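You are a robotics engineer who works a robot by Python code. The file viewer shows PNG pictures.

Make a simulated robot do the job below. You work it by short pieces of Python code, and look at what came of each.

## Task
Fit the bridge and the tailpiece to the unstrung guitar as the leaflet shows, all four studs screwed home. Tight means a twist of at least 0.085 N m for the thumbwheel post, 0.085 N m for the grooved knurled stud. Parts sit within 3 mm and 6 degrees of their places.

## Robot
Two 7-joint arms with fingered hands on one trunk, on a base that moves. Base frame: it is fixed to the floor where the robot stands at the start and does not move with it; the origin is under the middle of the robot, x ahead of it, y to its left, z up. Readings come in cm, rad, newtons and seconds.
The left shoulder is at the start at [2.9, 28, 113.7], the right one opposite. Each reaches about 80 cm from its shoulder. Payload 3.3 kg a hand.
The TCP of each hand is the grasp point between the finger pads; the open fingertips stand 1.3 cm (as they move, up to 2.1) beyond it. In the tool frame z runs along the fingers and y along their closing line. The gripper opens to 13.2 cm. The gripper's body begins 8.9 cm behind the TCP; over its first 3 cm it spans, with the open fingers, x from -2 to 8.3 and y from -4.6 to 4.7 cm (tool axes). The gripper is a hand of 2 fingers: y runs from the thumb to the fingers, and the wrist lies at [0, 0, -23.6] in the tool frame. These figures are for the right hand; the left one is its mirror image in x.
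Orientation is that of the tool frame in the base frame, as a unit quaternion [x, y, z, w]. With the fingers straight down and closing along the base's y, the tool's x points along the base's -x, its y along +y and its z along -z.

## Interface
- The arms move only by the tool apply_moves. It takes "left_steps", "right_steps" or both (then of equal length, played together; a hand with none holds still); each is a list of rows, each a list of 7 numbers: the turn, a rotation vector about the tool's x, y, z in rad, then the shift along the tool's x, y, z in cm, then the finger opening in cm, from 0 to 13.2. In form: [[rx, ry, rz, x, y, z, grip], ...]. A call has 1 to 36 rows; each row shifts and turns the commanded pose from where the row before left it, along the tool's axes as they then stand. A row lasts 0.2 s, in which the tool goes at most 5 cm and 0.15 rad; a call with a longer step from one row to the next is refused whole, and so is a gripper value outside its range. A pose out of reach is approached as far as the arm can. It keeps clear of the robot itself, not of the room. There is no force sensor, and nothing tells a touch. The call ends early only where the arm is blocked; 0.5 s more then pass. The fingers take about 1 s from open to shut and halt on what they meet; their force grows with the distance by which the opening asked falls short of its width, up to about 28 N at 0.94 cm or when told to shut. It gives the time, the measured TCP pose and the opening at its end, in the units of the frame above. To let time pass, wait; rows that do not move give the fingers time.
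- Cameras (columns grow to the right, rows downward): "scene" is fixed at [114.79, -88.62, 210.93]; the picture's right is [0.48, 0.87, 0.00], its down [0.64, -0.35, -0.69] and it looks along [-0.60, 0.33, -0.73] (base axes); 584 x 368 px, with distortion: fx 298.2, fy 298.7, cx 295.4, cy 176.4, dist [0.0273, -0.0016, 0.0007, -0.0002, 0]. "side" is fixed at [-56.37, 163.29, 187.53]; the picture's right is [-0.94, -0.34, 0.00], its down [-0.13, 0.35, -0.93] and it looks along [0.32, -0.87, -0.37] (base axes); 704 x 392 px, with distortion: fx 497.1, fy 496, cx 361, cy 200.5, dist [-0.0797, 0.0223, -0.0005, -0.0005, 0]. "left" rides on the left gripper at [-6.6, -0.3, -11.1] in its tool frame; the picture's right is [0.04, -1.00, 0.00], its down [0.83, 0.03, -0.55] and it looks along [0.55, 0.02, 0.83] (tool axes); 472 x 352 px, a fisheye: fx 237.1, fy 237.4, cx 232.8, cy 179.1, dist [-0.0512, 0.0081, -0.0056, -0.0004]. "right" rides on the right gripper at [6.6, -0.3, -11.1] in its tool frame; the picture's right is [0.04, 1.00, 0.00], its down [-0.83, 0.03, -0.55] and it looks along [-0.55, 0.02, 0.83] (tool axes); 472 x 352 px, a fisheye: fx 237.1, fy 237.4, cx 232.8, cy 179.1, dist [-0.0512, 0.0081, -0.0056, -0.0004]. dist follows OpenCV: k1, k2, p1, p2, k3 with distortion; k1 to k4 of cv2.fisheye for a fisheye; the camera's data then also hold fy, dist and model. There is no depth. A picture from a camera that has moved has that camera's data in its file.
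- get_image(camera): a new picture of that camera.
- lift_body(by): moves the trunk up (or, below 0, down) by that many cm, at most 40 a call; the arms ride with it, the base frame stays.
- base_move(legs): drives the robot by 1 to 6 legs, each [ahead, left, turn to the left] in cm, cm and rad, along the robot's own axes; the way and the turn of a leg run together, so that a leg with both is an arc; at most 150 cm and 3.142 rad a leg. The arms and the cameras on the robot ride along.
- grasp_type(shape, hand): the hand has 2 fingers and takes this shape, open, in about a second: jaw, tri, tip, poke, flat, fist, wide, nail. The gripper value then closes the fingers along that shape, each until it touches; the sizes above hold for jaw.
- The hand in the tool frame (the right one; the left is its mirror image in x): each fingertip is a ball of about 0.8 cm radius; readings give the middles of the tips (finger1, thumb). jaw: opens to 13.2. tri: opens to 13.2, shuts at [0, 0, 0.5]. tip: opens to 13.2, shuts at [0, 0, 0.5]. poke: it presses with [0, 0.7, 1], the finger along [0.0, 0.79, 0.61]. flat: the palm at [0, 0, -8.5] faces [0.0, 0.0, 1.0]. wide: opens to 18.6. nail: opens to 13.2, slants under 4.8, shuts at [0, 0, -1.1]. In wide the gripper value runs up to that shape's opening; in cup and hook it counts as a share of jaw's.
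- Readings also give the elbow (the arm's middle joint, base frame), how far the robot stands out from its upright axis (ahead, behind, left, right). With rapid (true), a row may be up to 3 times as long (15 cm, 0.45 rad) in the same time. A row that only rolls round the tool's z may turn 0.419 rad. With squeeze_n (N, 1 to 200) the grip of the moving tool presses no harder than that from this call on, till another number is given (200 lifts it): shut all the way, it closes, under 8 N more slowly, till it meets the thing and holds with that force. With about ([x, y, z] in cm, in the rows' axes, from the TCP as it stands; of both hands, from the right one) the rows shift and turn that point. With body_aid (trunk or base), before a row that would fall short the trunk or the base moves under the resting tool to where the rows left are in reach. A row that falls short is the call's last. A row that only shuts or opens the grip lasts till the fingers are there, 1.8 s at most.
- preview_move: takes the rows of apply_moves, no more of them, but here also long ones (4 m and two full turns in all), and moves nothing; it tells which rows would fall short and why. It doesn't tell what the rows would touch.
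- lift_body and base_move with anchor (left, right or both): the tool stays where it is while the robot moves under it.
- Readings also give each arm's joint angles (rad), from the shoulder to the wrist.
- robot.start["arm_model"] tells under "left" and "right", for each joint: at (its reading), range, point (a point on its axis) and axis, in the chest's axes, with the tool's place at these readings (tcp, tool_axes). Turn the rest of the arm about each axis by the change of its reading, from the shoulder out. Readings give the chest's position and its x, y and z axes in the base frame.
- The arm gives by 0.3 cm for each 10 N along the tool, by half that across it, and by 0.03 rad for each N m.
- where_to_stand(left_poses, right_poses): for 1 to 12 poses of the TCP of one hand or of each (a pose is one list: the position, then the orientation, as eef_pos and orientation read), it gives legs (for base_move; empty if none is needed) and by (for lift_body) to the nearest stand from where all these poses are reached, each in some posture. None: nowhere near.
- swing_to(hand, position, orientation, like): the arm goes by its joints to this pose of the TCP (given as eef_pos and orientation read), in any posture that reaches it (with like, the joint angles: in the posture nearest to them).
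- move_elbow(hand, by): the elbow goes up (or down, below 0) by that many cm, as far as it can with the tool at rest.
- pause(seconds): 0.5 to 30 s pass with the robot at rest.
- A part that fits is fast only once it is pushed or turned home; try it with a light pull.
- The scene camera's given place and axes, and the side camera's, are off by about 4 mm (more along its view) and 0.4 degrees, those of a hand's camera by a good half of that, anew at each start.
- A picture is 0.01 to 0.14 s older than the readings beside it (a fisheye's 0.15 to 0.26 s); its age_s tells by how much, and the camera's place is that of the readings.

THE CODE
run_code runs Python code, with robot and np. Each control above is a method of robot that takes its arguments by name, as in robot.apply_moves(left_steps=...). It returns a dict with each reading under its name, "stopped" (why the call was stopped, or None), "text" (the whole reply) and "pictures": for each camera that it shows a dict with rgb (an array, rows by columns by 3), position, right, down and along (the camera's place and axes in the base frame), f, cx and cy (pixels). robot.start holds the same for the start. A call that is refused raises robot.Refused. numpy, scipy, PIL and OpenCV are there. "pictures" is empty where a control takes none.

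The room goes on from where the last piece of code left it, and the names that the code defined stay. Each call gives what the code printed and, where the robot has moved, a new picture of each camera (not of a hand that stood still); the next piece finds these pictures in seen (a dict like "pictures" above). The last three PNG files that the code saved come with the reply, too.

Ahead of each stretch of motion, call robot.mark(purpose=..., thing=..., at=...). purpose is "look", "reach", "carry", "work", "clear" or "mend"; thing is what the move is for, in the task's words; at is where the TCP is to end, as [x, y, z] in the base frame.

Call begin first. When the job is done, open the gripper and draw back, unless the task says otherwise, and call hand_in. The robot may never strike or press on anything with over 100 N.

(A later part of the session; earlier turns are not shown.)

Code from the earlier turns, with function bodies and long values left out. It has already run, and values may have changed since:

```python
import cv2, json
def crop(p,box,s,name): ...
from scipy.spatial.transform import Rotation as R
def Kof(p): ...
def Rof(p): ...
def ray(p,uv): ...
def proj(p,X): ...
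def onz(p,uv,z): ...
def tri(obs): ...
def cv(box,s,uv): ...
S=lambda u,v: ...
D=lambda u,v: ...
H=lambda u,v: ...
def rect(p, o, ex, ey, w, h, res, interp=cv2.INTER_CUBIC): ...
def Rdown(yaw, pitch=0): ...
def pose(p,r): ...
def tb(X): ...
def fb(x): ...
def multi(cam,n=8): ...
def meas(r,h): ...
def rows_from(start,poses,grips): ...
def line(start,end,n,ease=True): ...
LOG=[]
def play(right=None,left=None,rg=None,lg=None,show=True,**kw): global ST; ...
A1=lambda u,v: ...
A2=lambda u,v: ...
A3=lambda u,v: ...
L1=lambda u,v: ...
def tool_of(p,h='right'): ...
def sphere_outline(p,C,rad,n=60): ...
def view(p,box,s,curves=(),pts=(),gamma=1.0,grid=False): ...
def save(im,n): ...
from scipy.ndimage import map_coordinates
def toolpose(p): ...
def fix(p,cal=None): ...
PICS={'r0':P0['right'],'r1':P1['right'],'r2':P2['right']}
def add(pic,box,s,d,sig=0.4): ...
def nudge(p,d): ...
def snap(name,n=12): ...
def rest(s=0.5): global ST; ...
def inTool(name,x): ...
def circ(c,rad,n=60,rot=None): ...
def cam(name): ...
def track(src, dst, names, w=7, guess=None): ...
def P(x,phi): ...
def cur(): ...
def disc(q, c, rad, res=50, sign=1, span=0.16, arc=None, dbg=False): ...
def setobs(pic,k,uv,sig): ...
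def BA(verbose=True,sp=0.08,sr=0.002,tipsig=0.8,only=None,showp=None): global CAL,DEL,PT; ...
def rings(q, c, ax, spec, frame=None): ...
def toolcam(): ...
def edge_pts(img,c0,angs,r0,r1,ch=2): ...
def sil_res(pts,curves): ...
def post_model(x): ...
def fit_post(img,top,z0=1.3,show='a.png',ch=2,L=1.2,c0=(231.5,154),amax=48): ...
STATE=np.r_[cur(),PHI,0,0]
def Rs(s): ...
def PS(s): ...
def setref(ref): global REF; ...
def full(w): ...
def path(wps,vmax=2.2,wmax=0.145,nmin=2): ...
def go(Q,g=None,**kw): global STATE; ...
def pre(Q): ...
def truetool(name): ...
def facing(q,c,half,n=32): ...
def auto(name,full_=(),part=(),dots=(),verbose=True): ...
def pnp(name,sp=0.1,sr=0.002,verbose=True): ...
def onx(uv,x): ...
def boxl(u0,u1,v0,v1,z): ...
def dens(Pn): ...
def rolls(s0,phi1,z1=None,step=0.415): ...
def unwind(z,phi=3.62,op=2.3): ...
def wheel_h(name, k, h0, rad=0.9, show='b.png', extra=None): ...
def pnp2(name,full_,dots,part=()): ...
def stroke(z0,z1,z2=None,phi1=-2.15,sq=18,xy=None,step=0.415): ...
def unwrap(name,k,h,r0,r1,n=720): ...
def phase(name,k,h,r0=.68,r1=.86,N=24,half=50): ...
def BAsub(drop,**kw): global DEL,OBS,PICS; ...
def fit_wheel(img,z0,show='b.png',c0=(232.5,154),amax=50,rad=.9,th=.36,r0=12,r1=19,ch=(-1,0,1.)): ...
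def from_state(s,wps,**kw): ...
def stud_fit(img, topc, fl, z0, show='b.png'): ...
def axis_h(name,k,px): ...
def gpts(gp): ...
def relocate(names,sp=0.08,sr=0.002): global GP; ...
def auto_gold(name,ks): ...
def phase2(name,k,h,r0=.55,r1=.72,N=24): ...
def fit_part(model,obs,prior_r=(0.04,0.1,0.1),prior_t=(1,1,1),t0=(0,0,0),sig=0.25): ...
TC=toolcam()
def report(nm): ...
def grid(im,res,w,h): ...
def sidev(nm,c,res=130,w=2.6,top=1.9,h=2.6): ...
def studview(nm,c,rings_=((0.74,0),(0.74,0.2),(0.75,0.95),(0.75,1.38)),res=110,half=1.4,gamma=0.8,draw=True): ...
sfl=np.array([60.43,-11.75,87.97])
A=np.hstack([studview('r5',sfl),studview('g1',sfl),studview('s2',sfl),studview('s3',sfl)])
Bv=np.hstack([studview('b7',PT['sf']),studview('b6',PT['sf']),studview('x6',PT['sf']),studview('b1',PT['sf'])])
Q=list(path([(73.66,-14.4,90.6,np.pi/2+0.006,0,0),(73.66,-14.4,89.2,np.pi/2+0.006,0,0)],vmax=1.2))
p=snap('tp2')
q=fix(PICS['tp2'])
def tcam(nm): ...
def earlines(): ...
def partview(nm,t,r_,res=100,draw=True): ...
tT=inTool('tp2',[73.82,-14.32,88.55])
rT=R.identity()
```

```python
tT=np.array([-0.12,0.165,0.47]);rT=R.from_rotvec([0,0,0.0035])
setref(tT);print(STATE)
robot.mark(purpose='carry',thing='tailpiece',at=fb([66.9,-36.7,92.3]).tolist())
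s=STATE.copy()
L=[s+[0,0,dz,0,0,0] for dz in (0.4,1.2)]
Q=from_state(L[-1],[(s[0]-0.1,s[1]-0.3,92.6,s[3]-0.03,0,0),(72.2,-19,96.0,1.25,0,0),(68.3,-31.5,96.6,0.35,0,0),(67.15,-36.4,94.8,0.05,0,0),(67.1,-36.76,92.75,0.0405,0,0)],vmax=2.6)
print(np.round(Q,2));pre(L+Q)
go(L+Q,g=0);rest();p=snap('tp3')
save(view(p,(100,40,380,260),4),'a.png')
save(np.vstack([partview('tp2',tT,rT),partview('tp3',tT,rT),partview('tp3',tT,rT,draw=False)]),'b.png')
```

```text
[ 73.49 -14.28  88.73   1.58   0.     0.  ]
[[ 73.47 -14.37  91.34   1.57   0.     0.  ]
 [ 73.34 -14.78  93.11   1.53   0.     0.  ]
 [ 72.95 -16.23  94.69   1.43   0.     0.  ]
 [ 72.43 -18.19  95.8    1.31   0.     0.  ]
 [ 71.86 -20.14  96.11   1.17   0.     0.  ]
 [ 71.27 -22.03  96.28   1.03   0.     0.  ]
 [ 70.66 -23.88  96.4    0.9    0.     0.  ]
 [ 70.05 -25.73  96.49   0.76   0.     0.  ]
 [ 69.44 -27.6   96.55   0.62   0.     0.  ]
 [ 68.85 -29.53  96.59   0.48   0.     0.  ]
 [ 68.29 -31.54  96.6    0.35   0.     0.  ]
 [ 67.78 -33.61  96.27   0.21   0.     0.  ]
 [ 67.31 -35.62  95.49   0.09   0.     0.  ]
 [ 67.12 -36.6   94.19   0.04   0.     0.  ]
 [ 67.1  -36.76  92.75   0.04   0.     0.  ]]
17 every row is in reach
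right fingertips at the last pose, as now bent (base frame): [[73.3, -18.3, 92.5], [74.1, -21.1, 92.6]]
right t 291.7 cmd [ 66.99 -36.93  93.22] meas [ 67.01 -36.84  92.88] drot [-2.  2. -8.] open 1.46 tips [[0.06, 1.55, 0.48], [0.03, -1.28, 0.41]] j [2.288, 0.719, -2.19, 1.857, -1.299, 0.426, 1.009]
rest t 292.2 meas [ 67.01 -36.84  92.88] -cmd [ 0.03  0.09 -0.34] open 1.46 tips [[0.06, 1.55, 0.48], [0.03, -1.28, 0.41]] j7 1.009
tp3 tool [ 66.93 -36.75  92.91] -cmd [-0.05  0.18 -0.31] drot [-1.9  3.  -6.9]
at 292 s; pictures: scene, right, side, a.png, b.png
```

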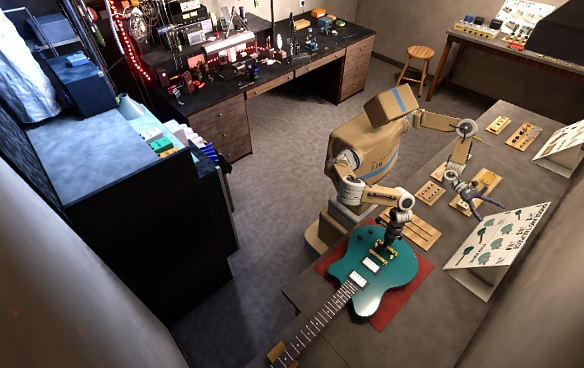

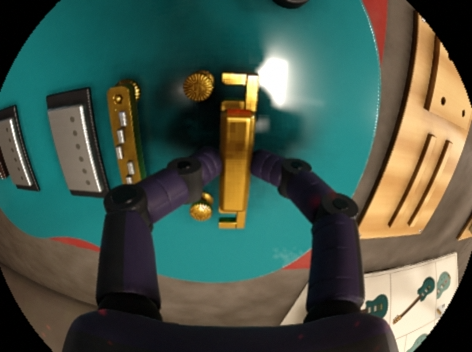

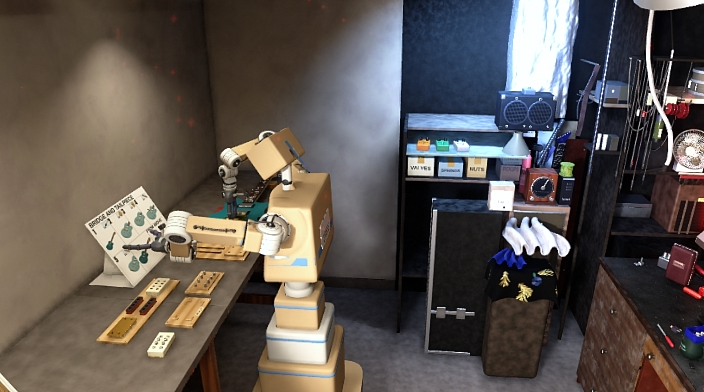

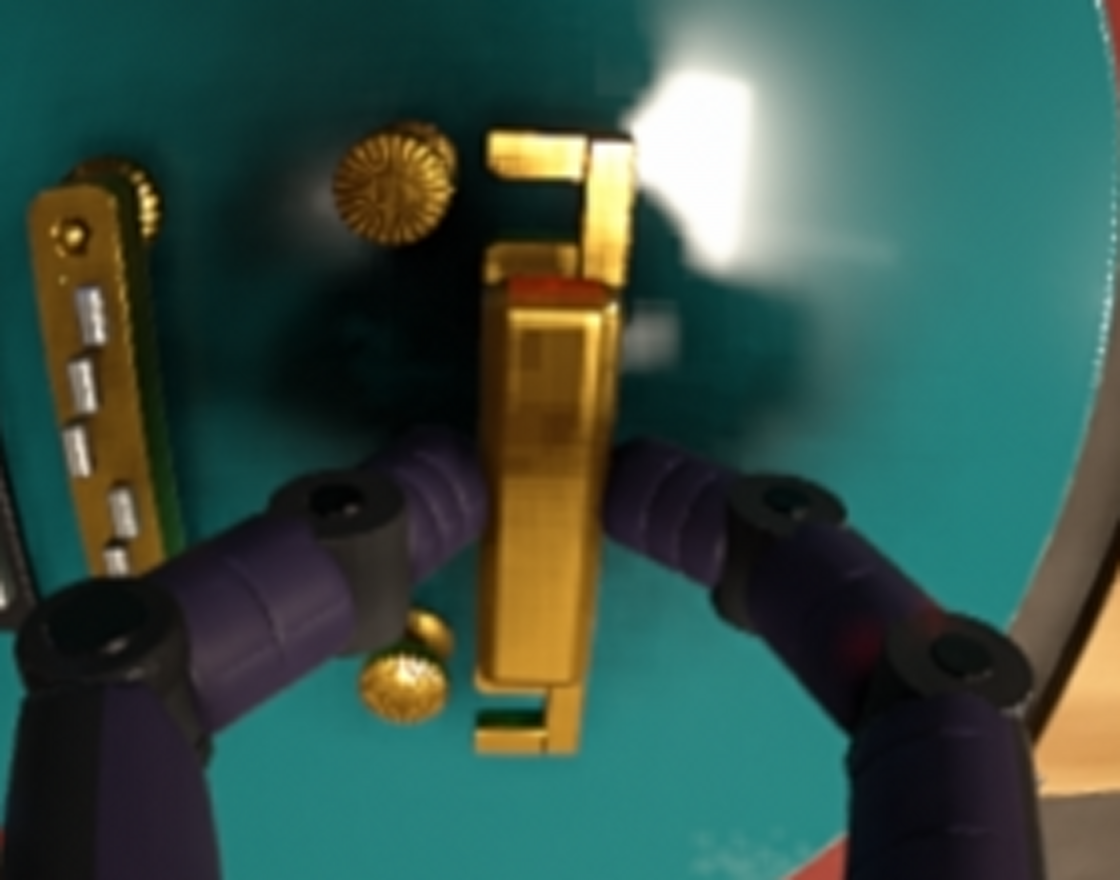

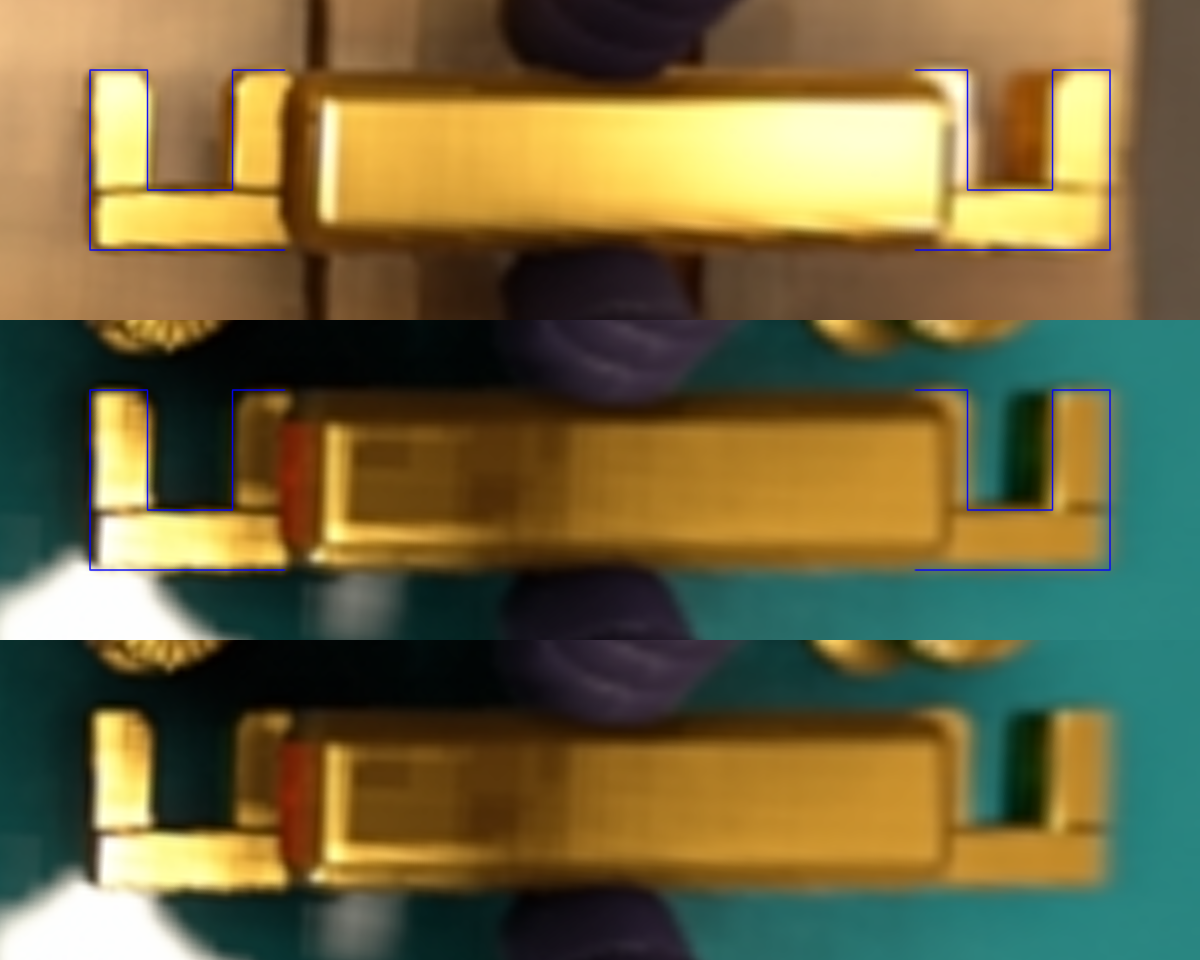

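```python
auto('tp3',dots=['d1','d2','d3','d4','d5','d6']);auto_gold('tp3',['hn','hf'])
def rep2(nm):
    pnp(nm);t,r_=truetool(nm)
    for k,sx in (('sn',4.1),('sf',-4.1)):
        g=PT[k]+[0,0,0.6]
        loc=rT.inv().apply(r_.inv().apply(fb(g)-t)-tT)
        e=tb(t+r_.apply(tT+rT.apply([sx,0,0.3])))
        print(k,'groove in part frame',loc,'| slot centre',e,'groove - slot',g-e)
rep2('tp3')
save(np.hstack([studview('tp3',PT['sn'],res=180,rings_=((0.74,0),(0.74,0.15),(0.75,1.03),(0.75,1.38))),studview('tp3',PT['sf'],res=180,rings_=((0.74,0),(0.74,0.15),(0.75,1.03),(0.75,1.38)))]),'a.png')
```

```text
d1 [-0.19  0.07  0.  ] 0.202 0.01
d2 [-0.21  0.07  0.  ] 0.19 0.007
d3 [-0.18  0.07  0.  ] 0.202 0.01
d4 [-0.16  0.07  0.  ] 0.196 0.005
d5 [-0.16  0.08  0.  ] 0.195 0.005
d6 [-0.14  0.06  0.  ] 0.197 0.006
hn [-0.14 -0.    0.  ] 0.744 0.01
hf [-0.2  -0.04  0.  ] 0.736 0.009
tp3 8 pts cost 4.0 ref true [ 67.15 -36.55  92.55] true-cmd [ 0.05  0.21 -0.2 ] drot [-2.3  3.1 -6.6]
sn groove in part frame [ 4.24 -2.08  1.04] | slot centre [ 63.05 -36.68  92.27] groove - slot [-0.08 -2.09 -0.74]
sf groove in part frame [-3.93 -2.11  1.01] | slot centre [ 71.25 -36.43  92.24] groove - slot [-0.1  -2.11 -0.71]
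at 292 s; pictures: a.png
```

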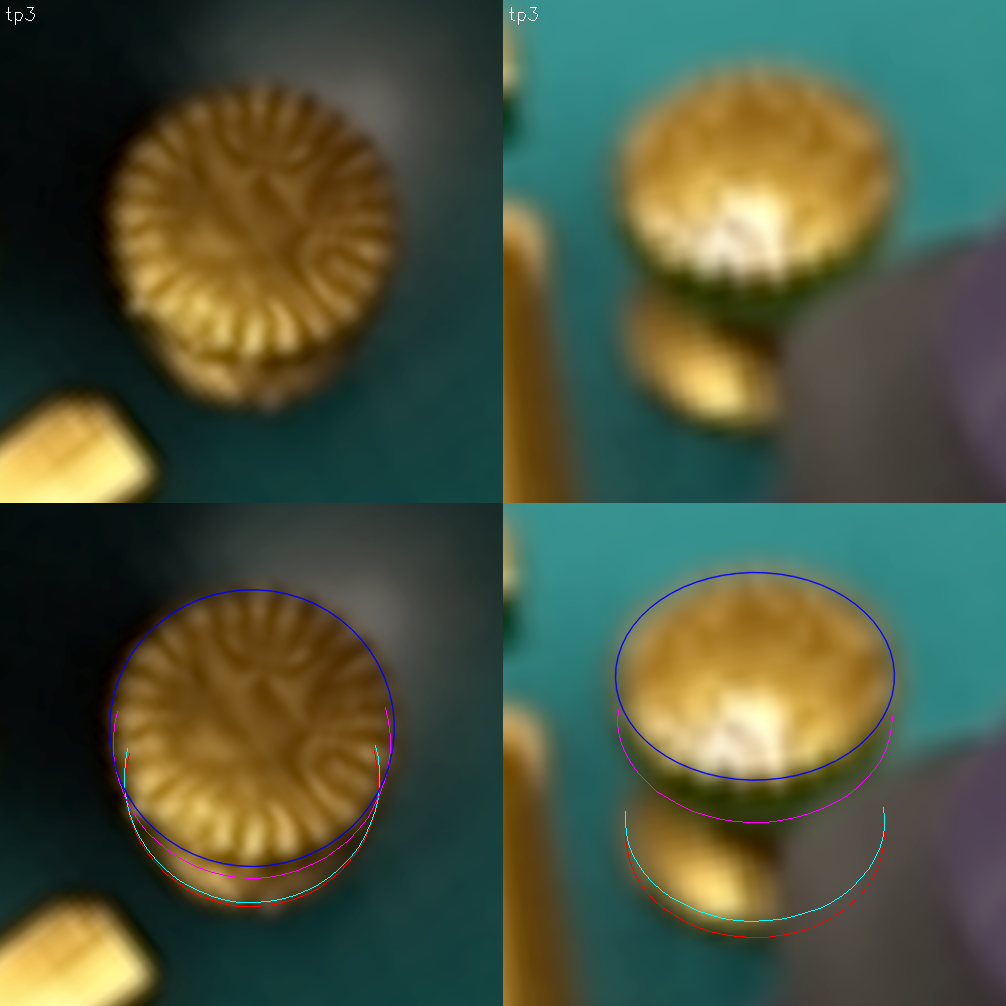

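```python
Q=[(67.02,-36.83,92.45,0.039,0,0),(66.95,-36.93,92.16,0.039,0,0),(66.93,-37.03,92.03,0.039,0,0)]
go(Q,g=0);rest();p=snap('tp4')
auto('tp4',dots=['d1','d2','d3','d4','d5','d6']);auto_gold('tp4',['hn','hf']);rep2('tp4')
save(view(p,(140,50,320,250),5),'a.png')
save(np.vstack([partview('tp3',tT,rT),partview('tp4',tT,rT)]),'b.png')
```

```text
right t 293.2 cmd [ 66.82 -37.2   92.5 ] meas [ 66.74 -37.02  92.35] drot [-2.  2. -6.] open 1.47 tips [[0.06, 1.55, 0.48], [0.03, -1.28, 0.41]] j [2.295, 0.728, -2.22, 1.874, -1.272, 0.417, 1.014]
rest t 293.7 meas [ 66.74 -37.03  92.34] -cmd [-0.07  0.17 -0.16] open 1.47 tips [[0.06, 1.55, 0.48], [0.03, -1.28, 0.41]] j7 1.014
tp4 tool [ 66.79 -37.01  92.4 ] -cmd [-0.02  0.19 -0.1 ] drot [-2.7  1.7 -5.5]
d1 [ 0.04 -0.05  0.  ] 0.197 0.012
d2 [-0.01 -0.05  0.  ] 0.191 0.007
d3 [-0.   -0.05  0.  ] 0.207 0.012
d4 [ 0.   -0.04  0.  ] 0.202 0.012
d5 [ 0.01 -0.04  0.  ] 0.195 0.011
d6 [ 0.02 -0.06  0.  ] 0.206 0.01
hn [-0.  0.  0.] 0.744 0.014
hf [ 0.04 -0.02  0.  ] 0.735 0.011
tp4 8 pts cost 4.6 ref true [ 66.91 -36.83  91.88] true-cmd [-0.02  0.2  -0.15] drot [-2.4  1.5 -4.5]
sn groove in part frame [ 4.   -1.81  0.37] | slot centre [ 62.82 -36.96  91.59] groove - slot [ 0.15 -1.8  -0.06]
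sf groove in part frame [-4.17 -1.83  0.35] | slot centre [ 71.01 -36.71  91.58] groove - slot [ 0.13 -1.83 -0.05]
at 294 s; pictures: scene, right, side, a.png, b.png
```

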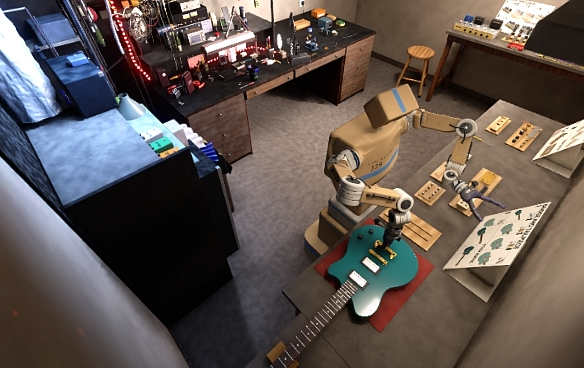

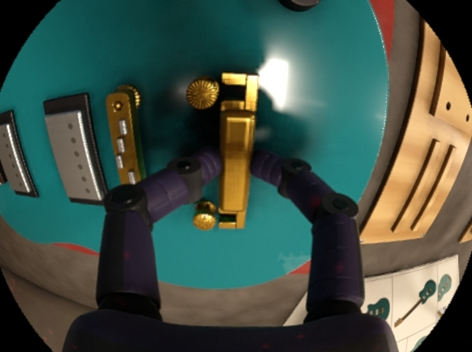

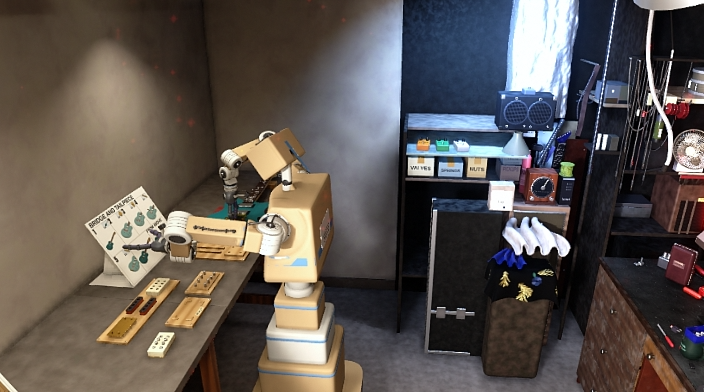

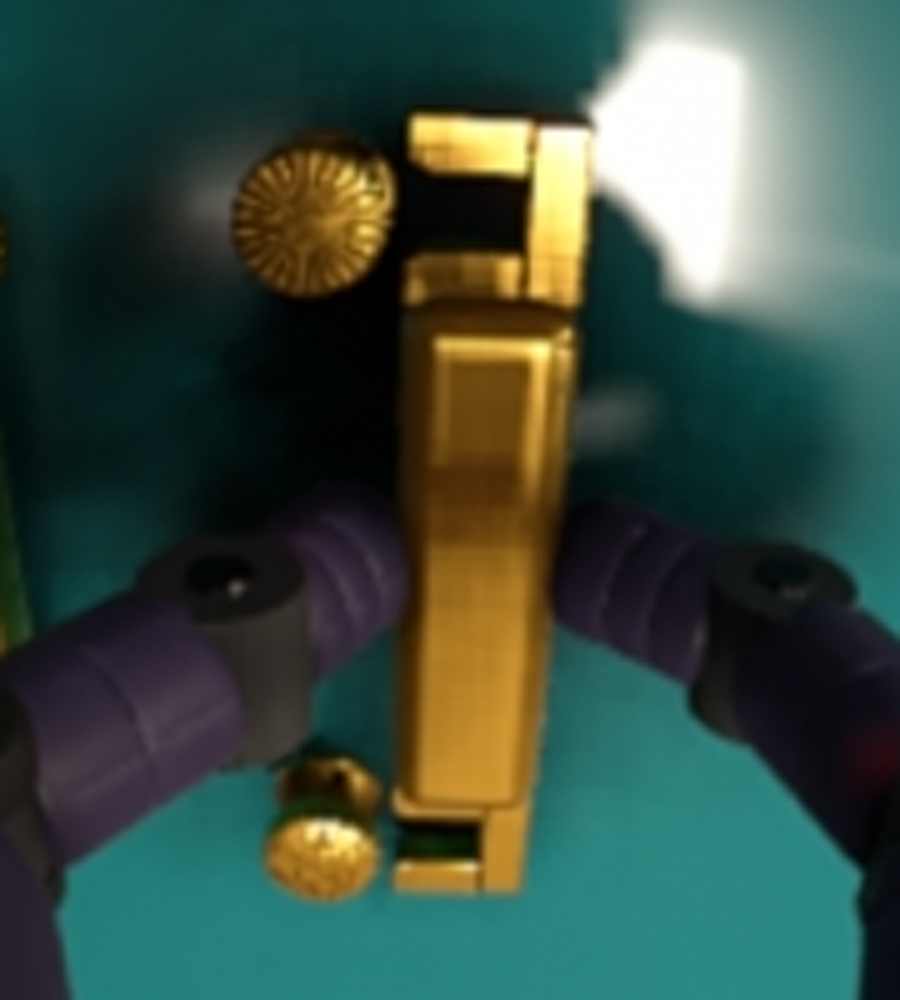

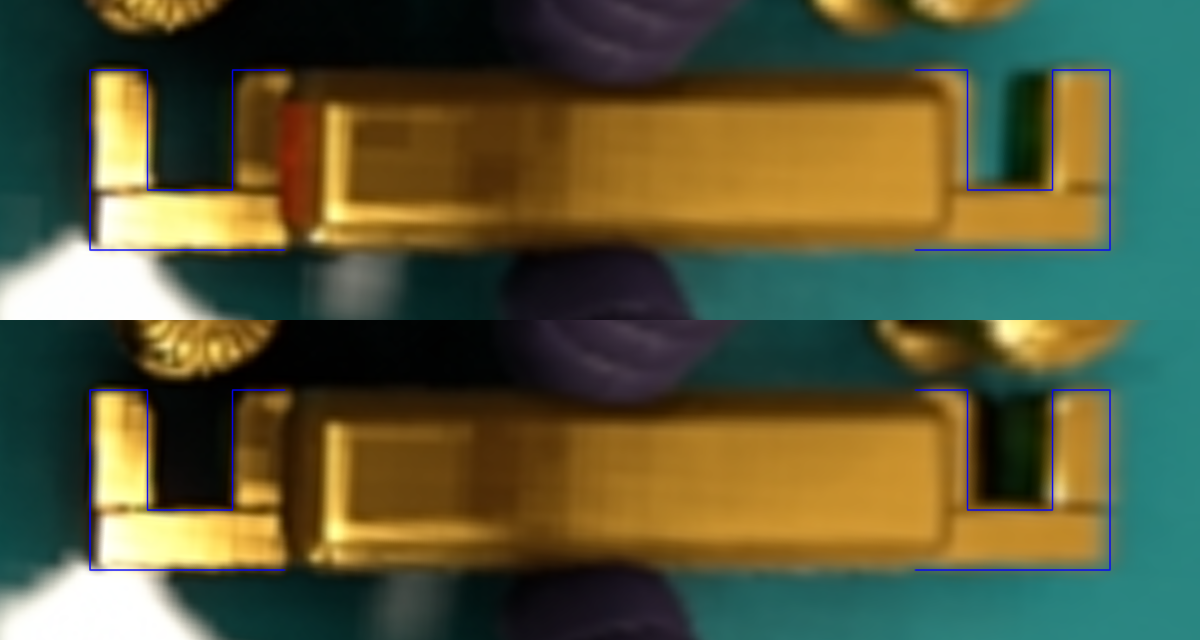

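```python
robot.mark(purpose='work',thing='tailpiece',at=fb([66.9,-38.85,92.3]).tolist())
Q=[(66.97,-37.15,92.0,0.038,0,0),(66.99,-37.32,91.99,0.038,0,0),(67.0,-37.5,91.99,0.038,0,0),(67.005,-37.66,91.99,0.038,0,0)]
go(Q,g=0);rest();p=snap('tp5')
auto('tp5',dots=['d1','d2','d3','d4','d5','d6']);auto_gold('tp5',['hn','hf']);rep2('tp5')
save(view(p,(140,50,320,250),5),'a.png')
save(np.vstack([partview('tp4',tT,rT),partview('tp5',tT,rT)]),'b.png')
```

```text
right t 294.7 cmd [ 66.89 -37.83  92.46] meas [ 66.84 -37.68  92.28] drot [-2.  0. -5.] open 1.47 tips [[0.06, 1.55, 0.48], [0.03, -1.28, 0.41]] j [2.297, 0.74, -2.227, 1.862, -1.276, 0.415, 0.991]
rest t 295.2 meas [ 66.83 -37.68  92.28] -cmd [-0.06  0.15 -0.18] open 1.47 tips [[0.06, 1.55, 0.48], [0.03, -1.28, 0.41]] j7 0.991
tp5 tool [ 66.84 -37.75  92.25] -cmd [-0.06  0.08 -0.21] drot [-3.9  2.2 -8. ]
d1 [-0.13 -0.15  0.  ] 0.193 0.006
d2 [-0.16 -0.14  0.  ] 0.194 0.011
d3 [-0.14 -0.12  0.  ] 0.195 0.004
d4 [-0.14 -0.12  0.  ] 0.203 0.007
d5 [-0.14 -0.12  0.  ] 0.204 0.011
d6 [-0.11 -0.12  0.  ] 0.202 0.006
hn [-0.09 -0.14  0.  ] 0.735 0.019
hf [-0.14 -0.17  0.  ] 0.741 0.041
tp5 8 pts cost 5.3 ref true [ 67.03 -37.42  91.83] true-cmd [ 0.03  0.24 -0.16] drot [-3.8  2.1 -5.8]
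sn groove in part frame [ 4.1  -1.23  0.32] | slot centre [ 62.93 -37.53  91.54] groove - slot [ 0.04 -1.23 -0.01]
sf groove in part frame [-4.08 -1.24  0.29] | slot centre [ 71.13 -37.3   91.52] groove - slot [ 0.01 -1.24  0.01]
at 295 s; pictures: scene, right, side, a.png, b.png
```

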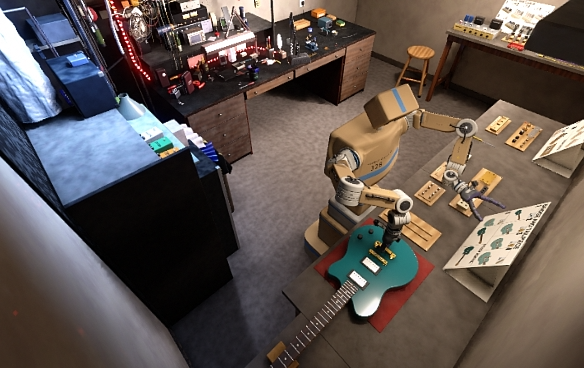

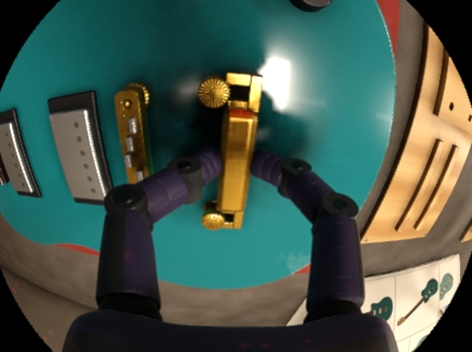

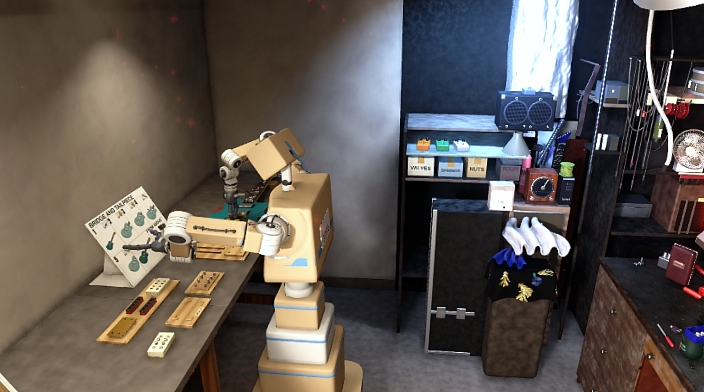

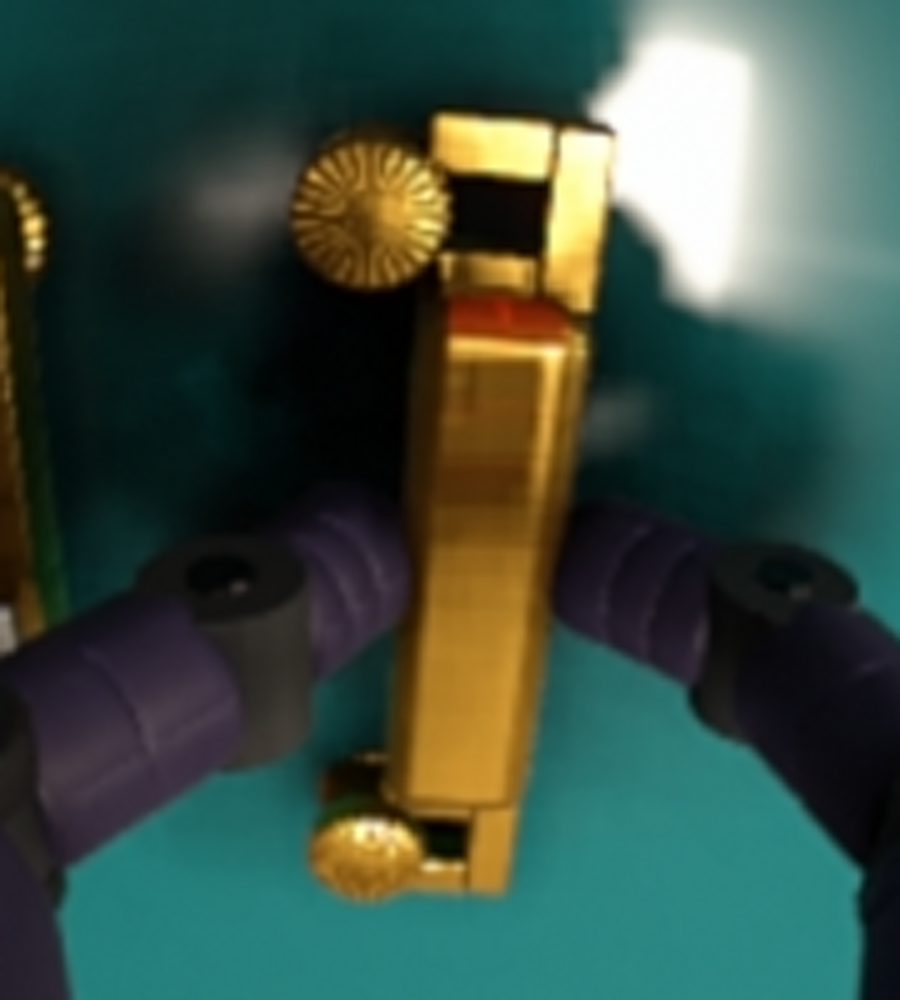

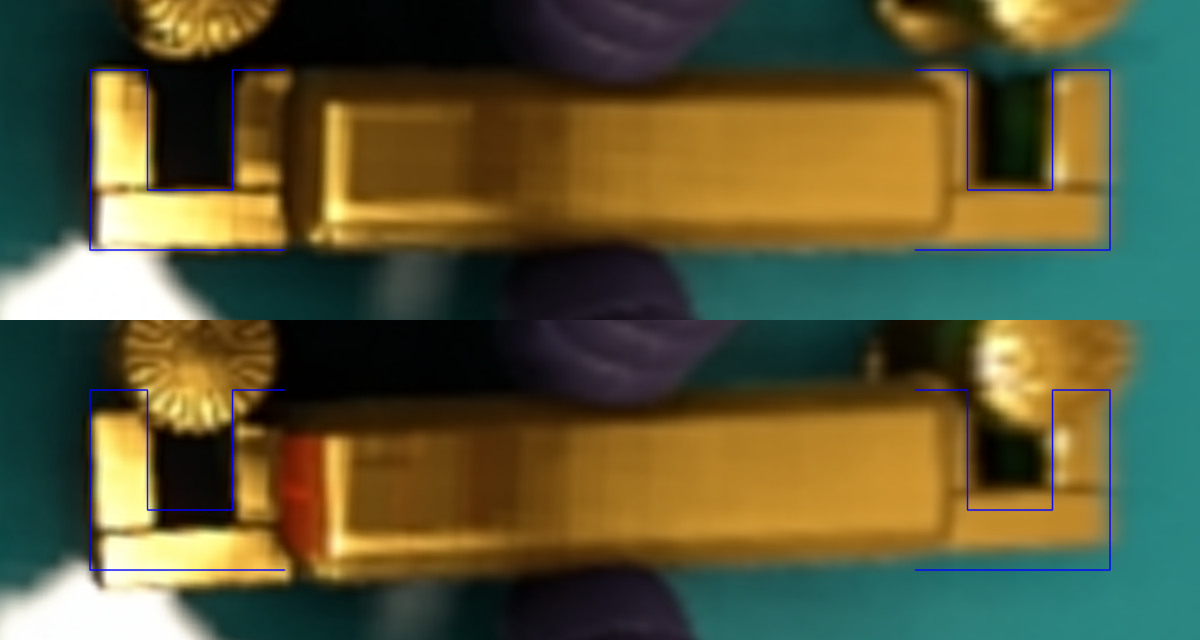

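```python
def earview(nm,t,r_,sx,res=200):
    q=tcam(nm)
    o=t+r_.apply([sx+1.5,-1.9,0]);im=rect(q,o,r_.apply([-1,0,0]),r_.apply([0,1,0]),3,3.1,res).copy()
    for L in earlines():
        uv=np.c_[(sx+1.5-L[:,0])*res,(L[:,1]+1.9)*res]-.5
        for a in uv: cv2.drawMarker(im,(int(a[0]),int(a[1])),(0,0,255),cv2.MARKER_CROSS,11,1)
    return im
rT5=R.from_rotvec([0,0,0.0035+0.043])
A=np.hstack([earview('tp4',tT,rT,4.1),earview('tp4',tT,rT,-4.1)])
Bv=np.hstack([earview('tp5',tT,rT5,4.1),earview('tp5',tT,rT5,-4.1)])
save(np.vstack([A,Bv]),'a.png')
rg=((0.74,0),(0.74,0.15),(0.75,1.03),(0.75,1.38))
save(np.hstack([studview('tp4',PT['sf'],res=150,rings_=rg),studview('tp5',PT['sf'],res=150,rings_=rg),studview('tp4',PT['sn'],res=150,rings_=rg)]),'b.png')
def prof(nm,t,r_,y0,y1):
    q=tcam(nm);xs=np.arange(5.6,-5.6,-0.01);ys=np.linspace(y0,y1,9)
    X=t+r_.apply(np.array([[x,y,0] for y in ys for x in xs]));uv=proj(q,X)
    g=q['rgb'][...,0].astype(float)
    return xs,map_coordinates(g,[uv[:,1],uv[:,0]],order=3).reshape(len(ys),-1).mean(0)
def edges(nm,t,r_,y0=-0.15,y1=0.15):
    xs,I=prof(nm,t,r_,y0,y1);G=np.gradient(I);out=[]
    for x0,sg in ((5.08,1),(4.48,-1),(3.65,1),(-3.72,-1),(-4.53,1),(-5.1,-1)):
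        m=np.abs(xs-x0)<0.2;w=np.clip(sg*G[m],0,None);w=np.where(w>0.4*w.max(),w,0);out.append((xs[m]*w).sum()/w.sum())
    return np.round(out,3)
for nm,r_ in (('tp2',rT),('tp3',rT),('tp4',rT),('tp5',rT5)): print(nm,edges(nm,tT,r_))
```

```text
tp2 [ 5.04  4.51  3.66 -3.75 -4.5  -5.16]
tp3 [ 5.05  4.5   3.65 -3.72 -4.48 -5.1 ]
tp4 [ 5.05  4.49  3.65 -3.73 -4.48 -5.11]
tp5 [ 5.05  4.47  3.63 -3.72 -4.49 -5.11]
at 295 s; pictures: a.png, b.png
```

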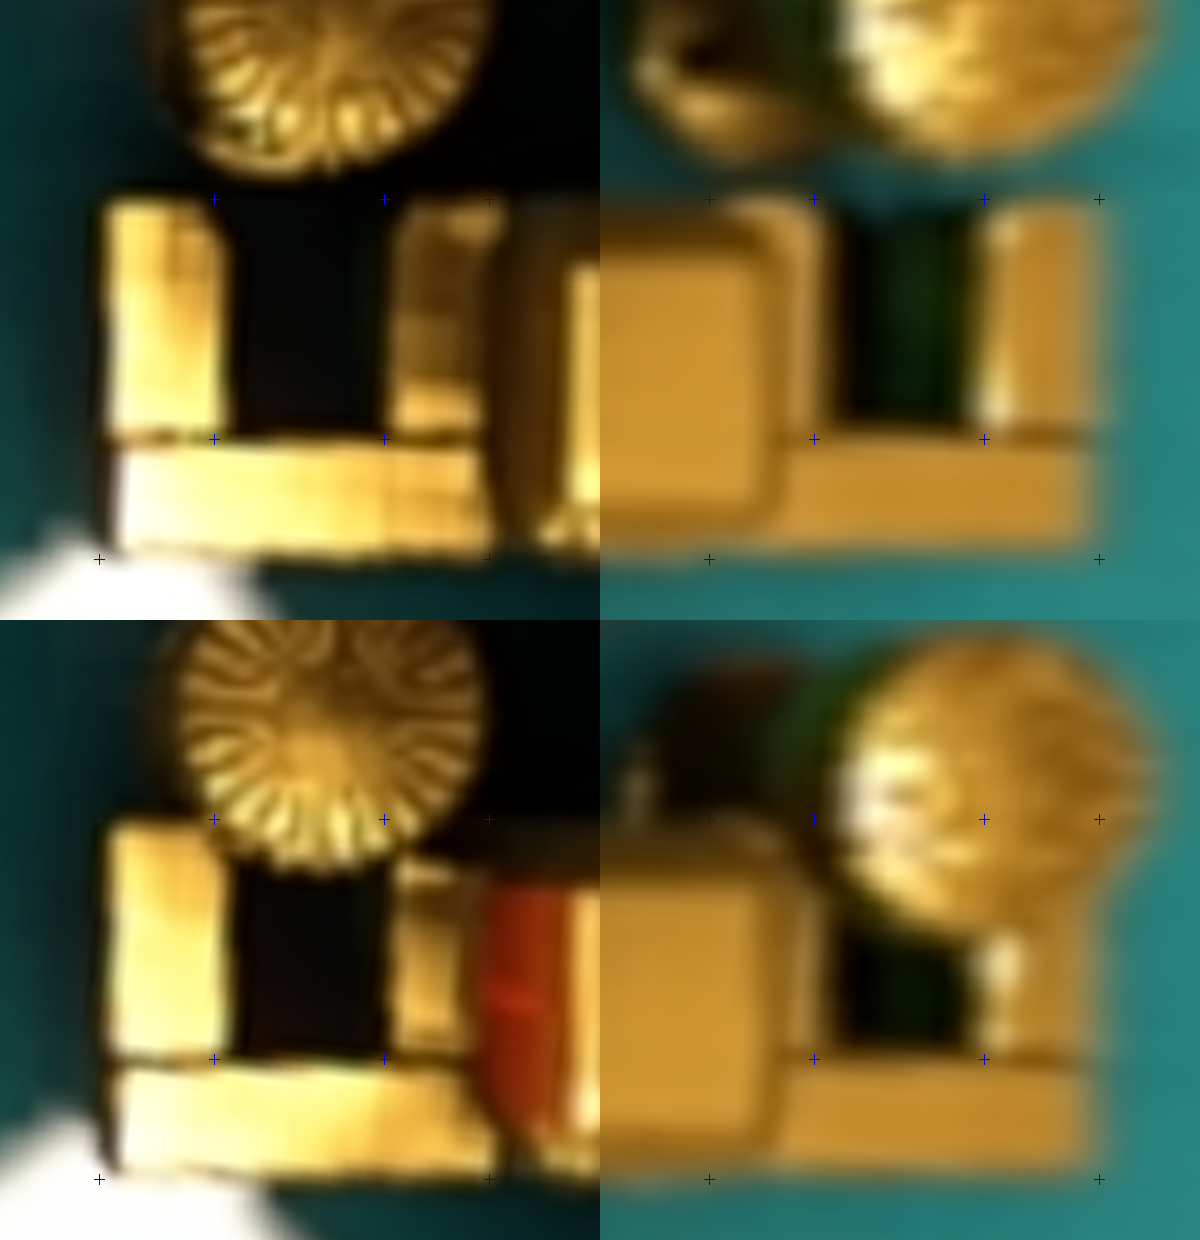

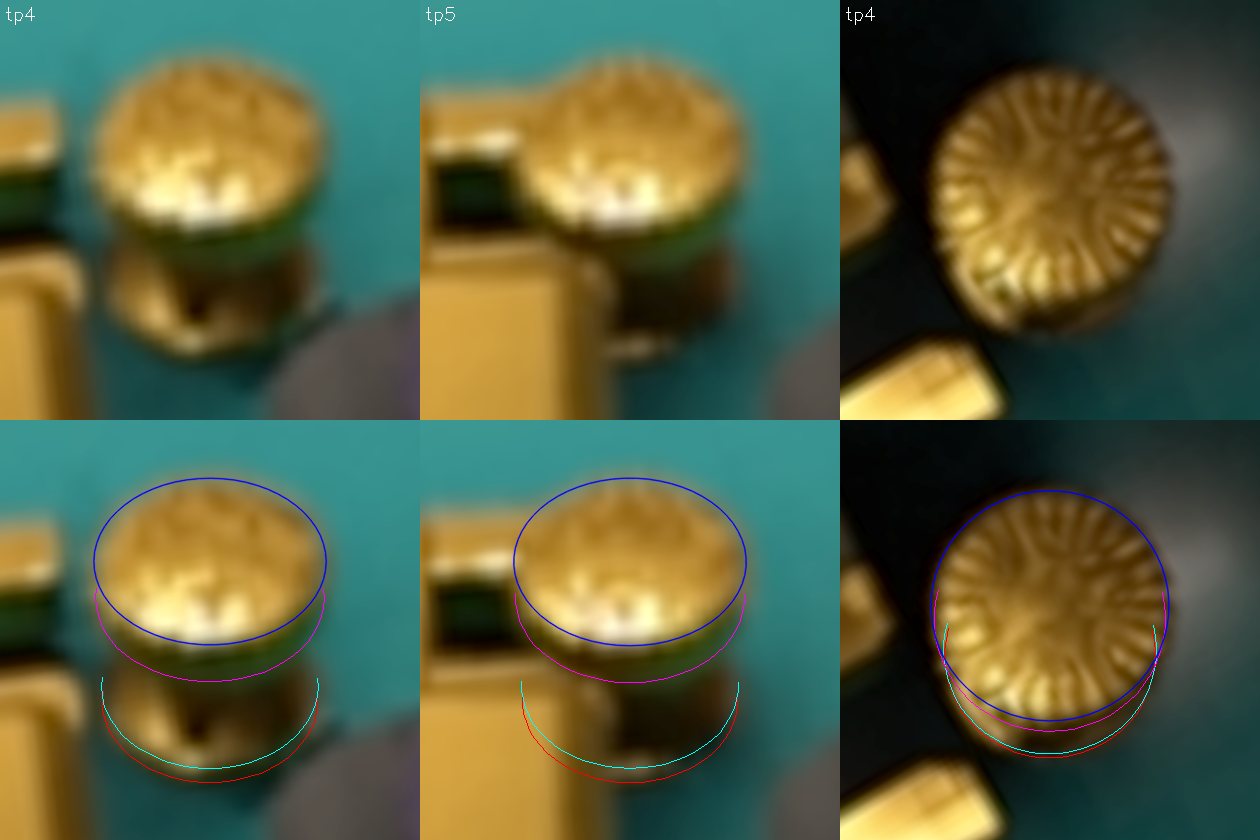

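```python
Q=[(67.0,-37.64,91.92,0.038,0,0),(67.0,-37.64,91.86,0.038,0,0),(67.0,-37.72,91.86,0.038,0,0),(67.005,-37.86,91.86,0.038,0,0)]
go(Q,g=0);rest();p=snap('tp6')
auto('tp6',dots=['d1','d2','d3','d4','d5','d6'],verbose=False);auto_gold('tp6',['hn','hf']);rep2('tp6')
save(view(p,(140,50,320,250),5),'a.png')
save(np.vstack([partview('tp5',tT,rT),partview('tp6',tT,rT)]),'b.png')
```

```text
right t 296.2 cmd [ 66.89 -38.03  92.33] meas [ 66.89 -37.85  92.3 ] drot [-2.  0. -7.] open 1.42 tips [[0.06, 1.55, 0.48], [0.03, -1.28, 0.41]] j [2.295, 0.742, -2.229, 1.861, -1.276, 0.414, 0.986]
rest t 296.7 meas [ 66.88 -37.87  92.31] -cmd [-0.01  0.16 -0.02] open 1.38 tips [[0.06, 1.55, 0.48], [0.03, -1.28, 0.41]] j7 0.99
tp6 tool [ 66.89 -37.75  92.24] -cmd [-0.01  0.28 -0.09] drot [ 5.3 -4.3 -9.6]
hn [-0.07 -0.04  0.  ] 0.739 0.036
hf [-0.07 -0.06  0.  ] 0.741 0.039
tp6 8 pts cost 7.3 ref true [ 67.06 -37.53  91.84] true-cmd [ 0.06  0.33 -0.02] drot [ 2.9 -3.2 -6.1]
sn groove in part frame [ 4.12 -1.12  0.3 ] | slot centre [ 62.96 -37.64  91.53] groove - slot [ 0.01 -1.12 -0.  ]
sf groove in part frame [-4.05 -1.13  0.32] | slot centre [ 71.16 -37.41  91.56] groove - slot [-0.02 -1.13 -0.02]
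at 297 s; pictures: scene, left, side, a.png, b.png
```

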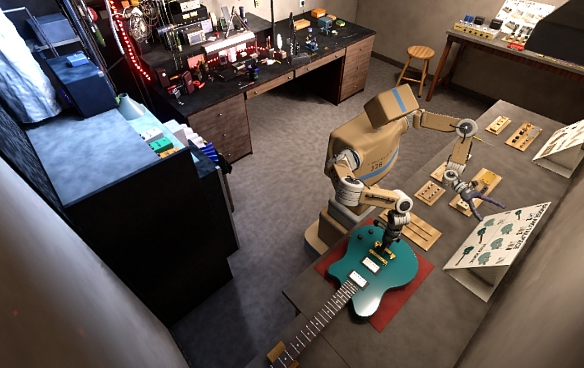

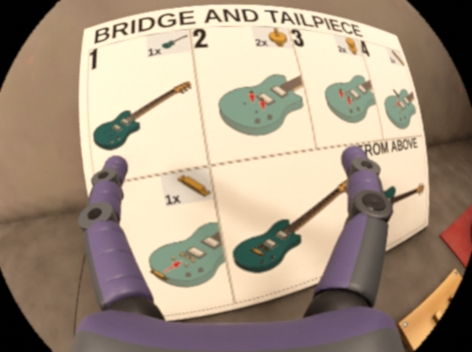

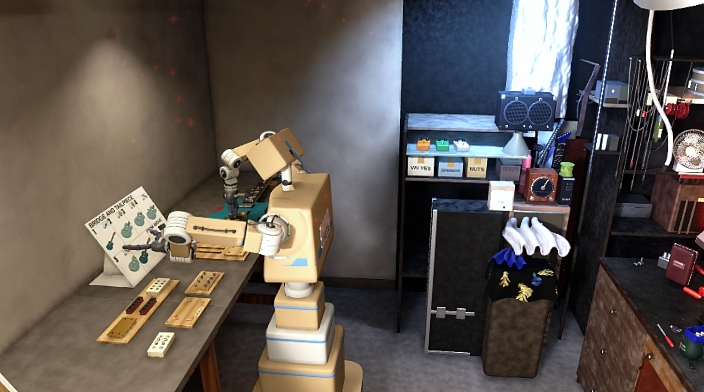

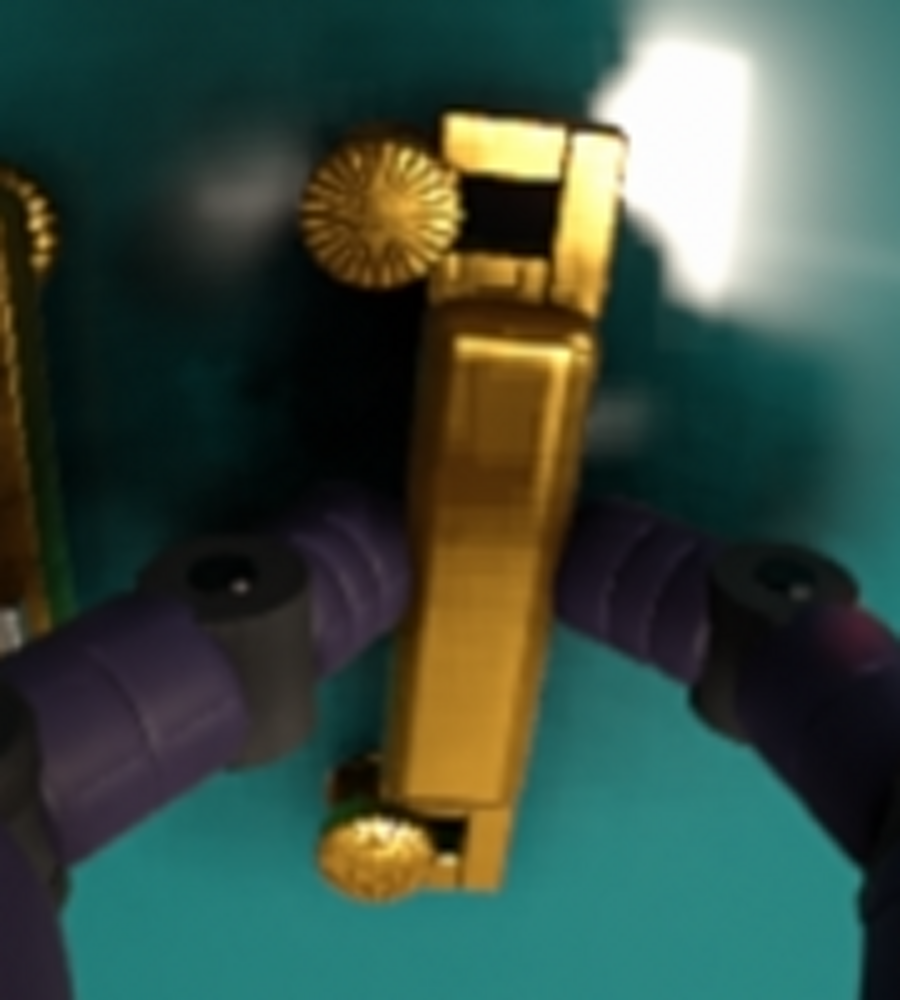

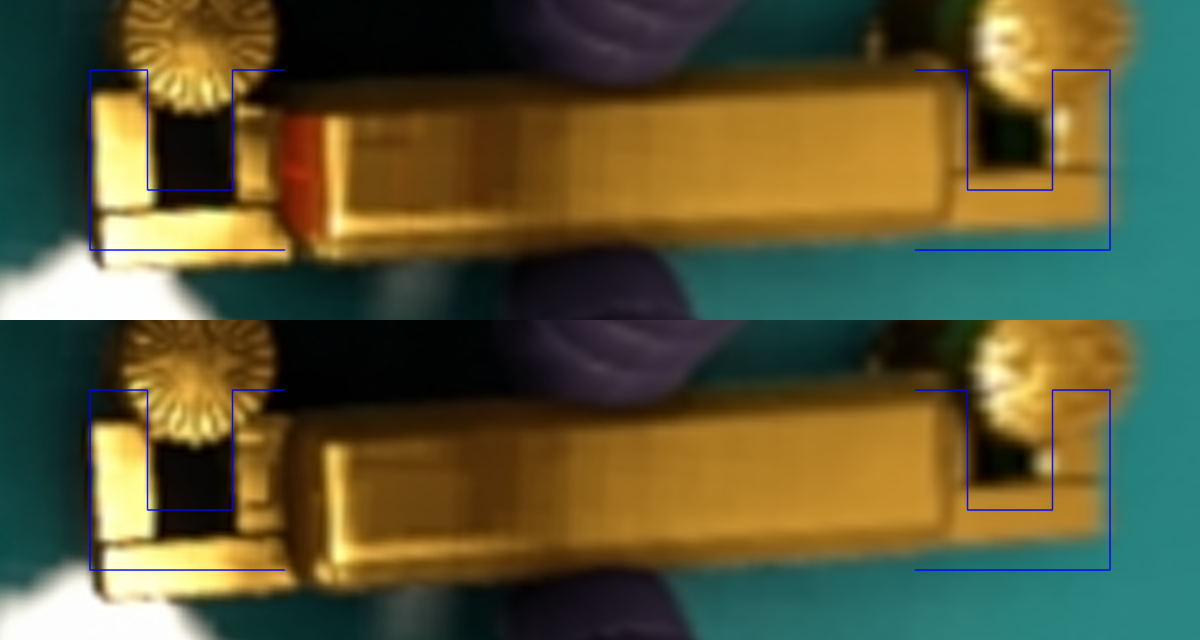

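```python
def yedges(nm,t,r_,xr,y0=0.9):
    q=tcam(nm);ys=np.arange(y0-0.3,y0+0.3,0.01);xs=np.linspace(*xr,15)
    X=t+r_.apply(np.array([[x,y,0] for x in xs for y in ys]));uv=proj(q,X)
    g=q['rgb'][...,0].astype(float)-q['rgb'][...,2]*0.5
    I=map_coordinates(g,[uv[:,1],uv[:,0]],order=3).reshape(len(xs),-1).mean(0);G=-np.gradient(I);w=np.where(G>0.4*G.max(),G,0)
    return (ys*w).sum()/w.sum()
def yawfit(nm,yaw0):
    t=tT.copy();yaw=yaw0
    for i in range(3):
        r_=R.from_rotvec([0,0,yaw]);a=yedges(nm,t,r_,(3.4,4.2));b=yedges(nm,t,r_,(-4.8,-3.7))
        yaw+=(a-b)/8.05;t[1]+=(a+b)/2-0.87
    r_=R.from_rotvec([0,0,yaw]);e=edges(nm,t,r_,0.0,0.2)
    print(nm,'yaw',round(yaw,4),'y',round(t[1],3),'edges',[round(float(x),3) for x in e]);return t,r_
np.set_printoptions(precision=3)
for nm,y in (('tp3',0.003),('tp4',0.003),('tp5',0.046),('tp6',0.07)): t6,r6=yawfit(nm,y)
np.set_printoptions(precision=2)
A=np.hstack([earview('tp5',tT,rT5,4.1),earview('tp5',tT,rT5,-4.1)])
Bv=np.hstack([earview('tp6',t6,r6,4.1),earview('tp6',t6,r6,-4.1)])
save(np.vstack([A,Bv]),'a.png')
save(np.hstack([view(PICS['tp4'],(170,130,300,200),5,gamma=0.6),view(PICS['tp6'],(170,130,300,200),5,gamma=0.6)]),'b.png')
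for r in LOG[-4:]: print(r['time'],r['right_joint angles'],r['right_eef_pos'] if 'right_eef_pos' in r else '')
```

```text
tp3 yaw 0.007 y 0.179 edges [5.05, 4.497, 3.642, -3.72, -4.479, -5.097]
tp4 yaw 0.0065 y 0.165 edges [5.05, 4.487, 3.643, -3.723, -4.48, -5.115]
tp5 yaw 0.0477 y 0.174 edges [5.049, 4.466, 3.634, -3.727, -4.486, -5.111]
tp6 yaw 0.0692 y 0.19 edges [5.03, 4.476, 3.64, -3.701, -4.392, -5.058]
291.7 [2.288, 0.719, -2.19, 1.857, -1.299, 0.426, 1.009] [73.85, -19.85, 92.88]
293.2 [2.295, 0.728, -2.22, 1.874, -1.272, 0.417, 1.014] [73.63, -20.09, 92.35]
294.7 [2.297, 0.74, -2.227, 1.862, -1.276, 0.415, 0.991] [73.88, -20.71, 92.28]
296.2 [2.295, 0.742, -2.229, 1.861, -1.276, 0.414, 0.986] [73.97, -20.87, 92.3]
at 297 s; pictures: a.png, b.png
```

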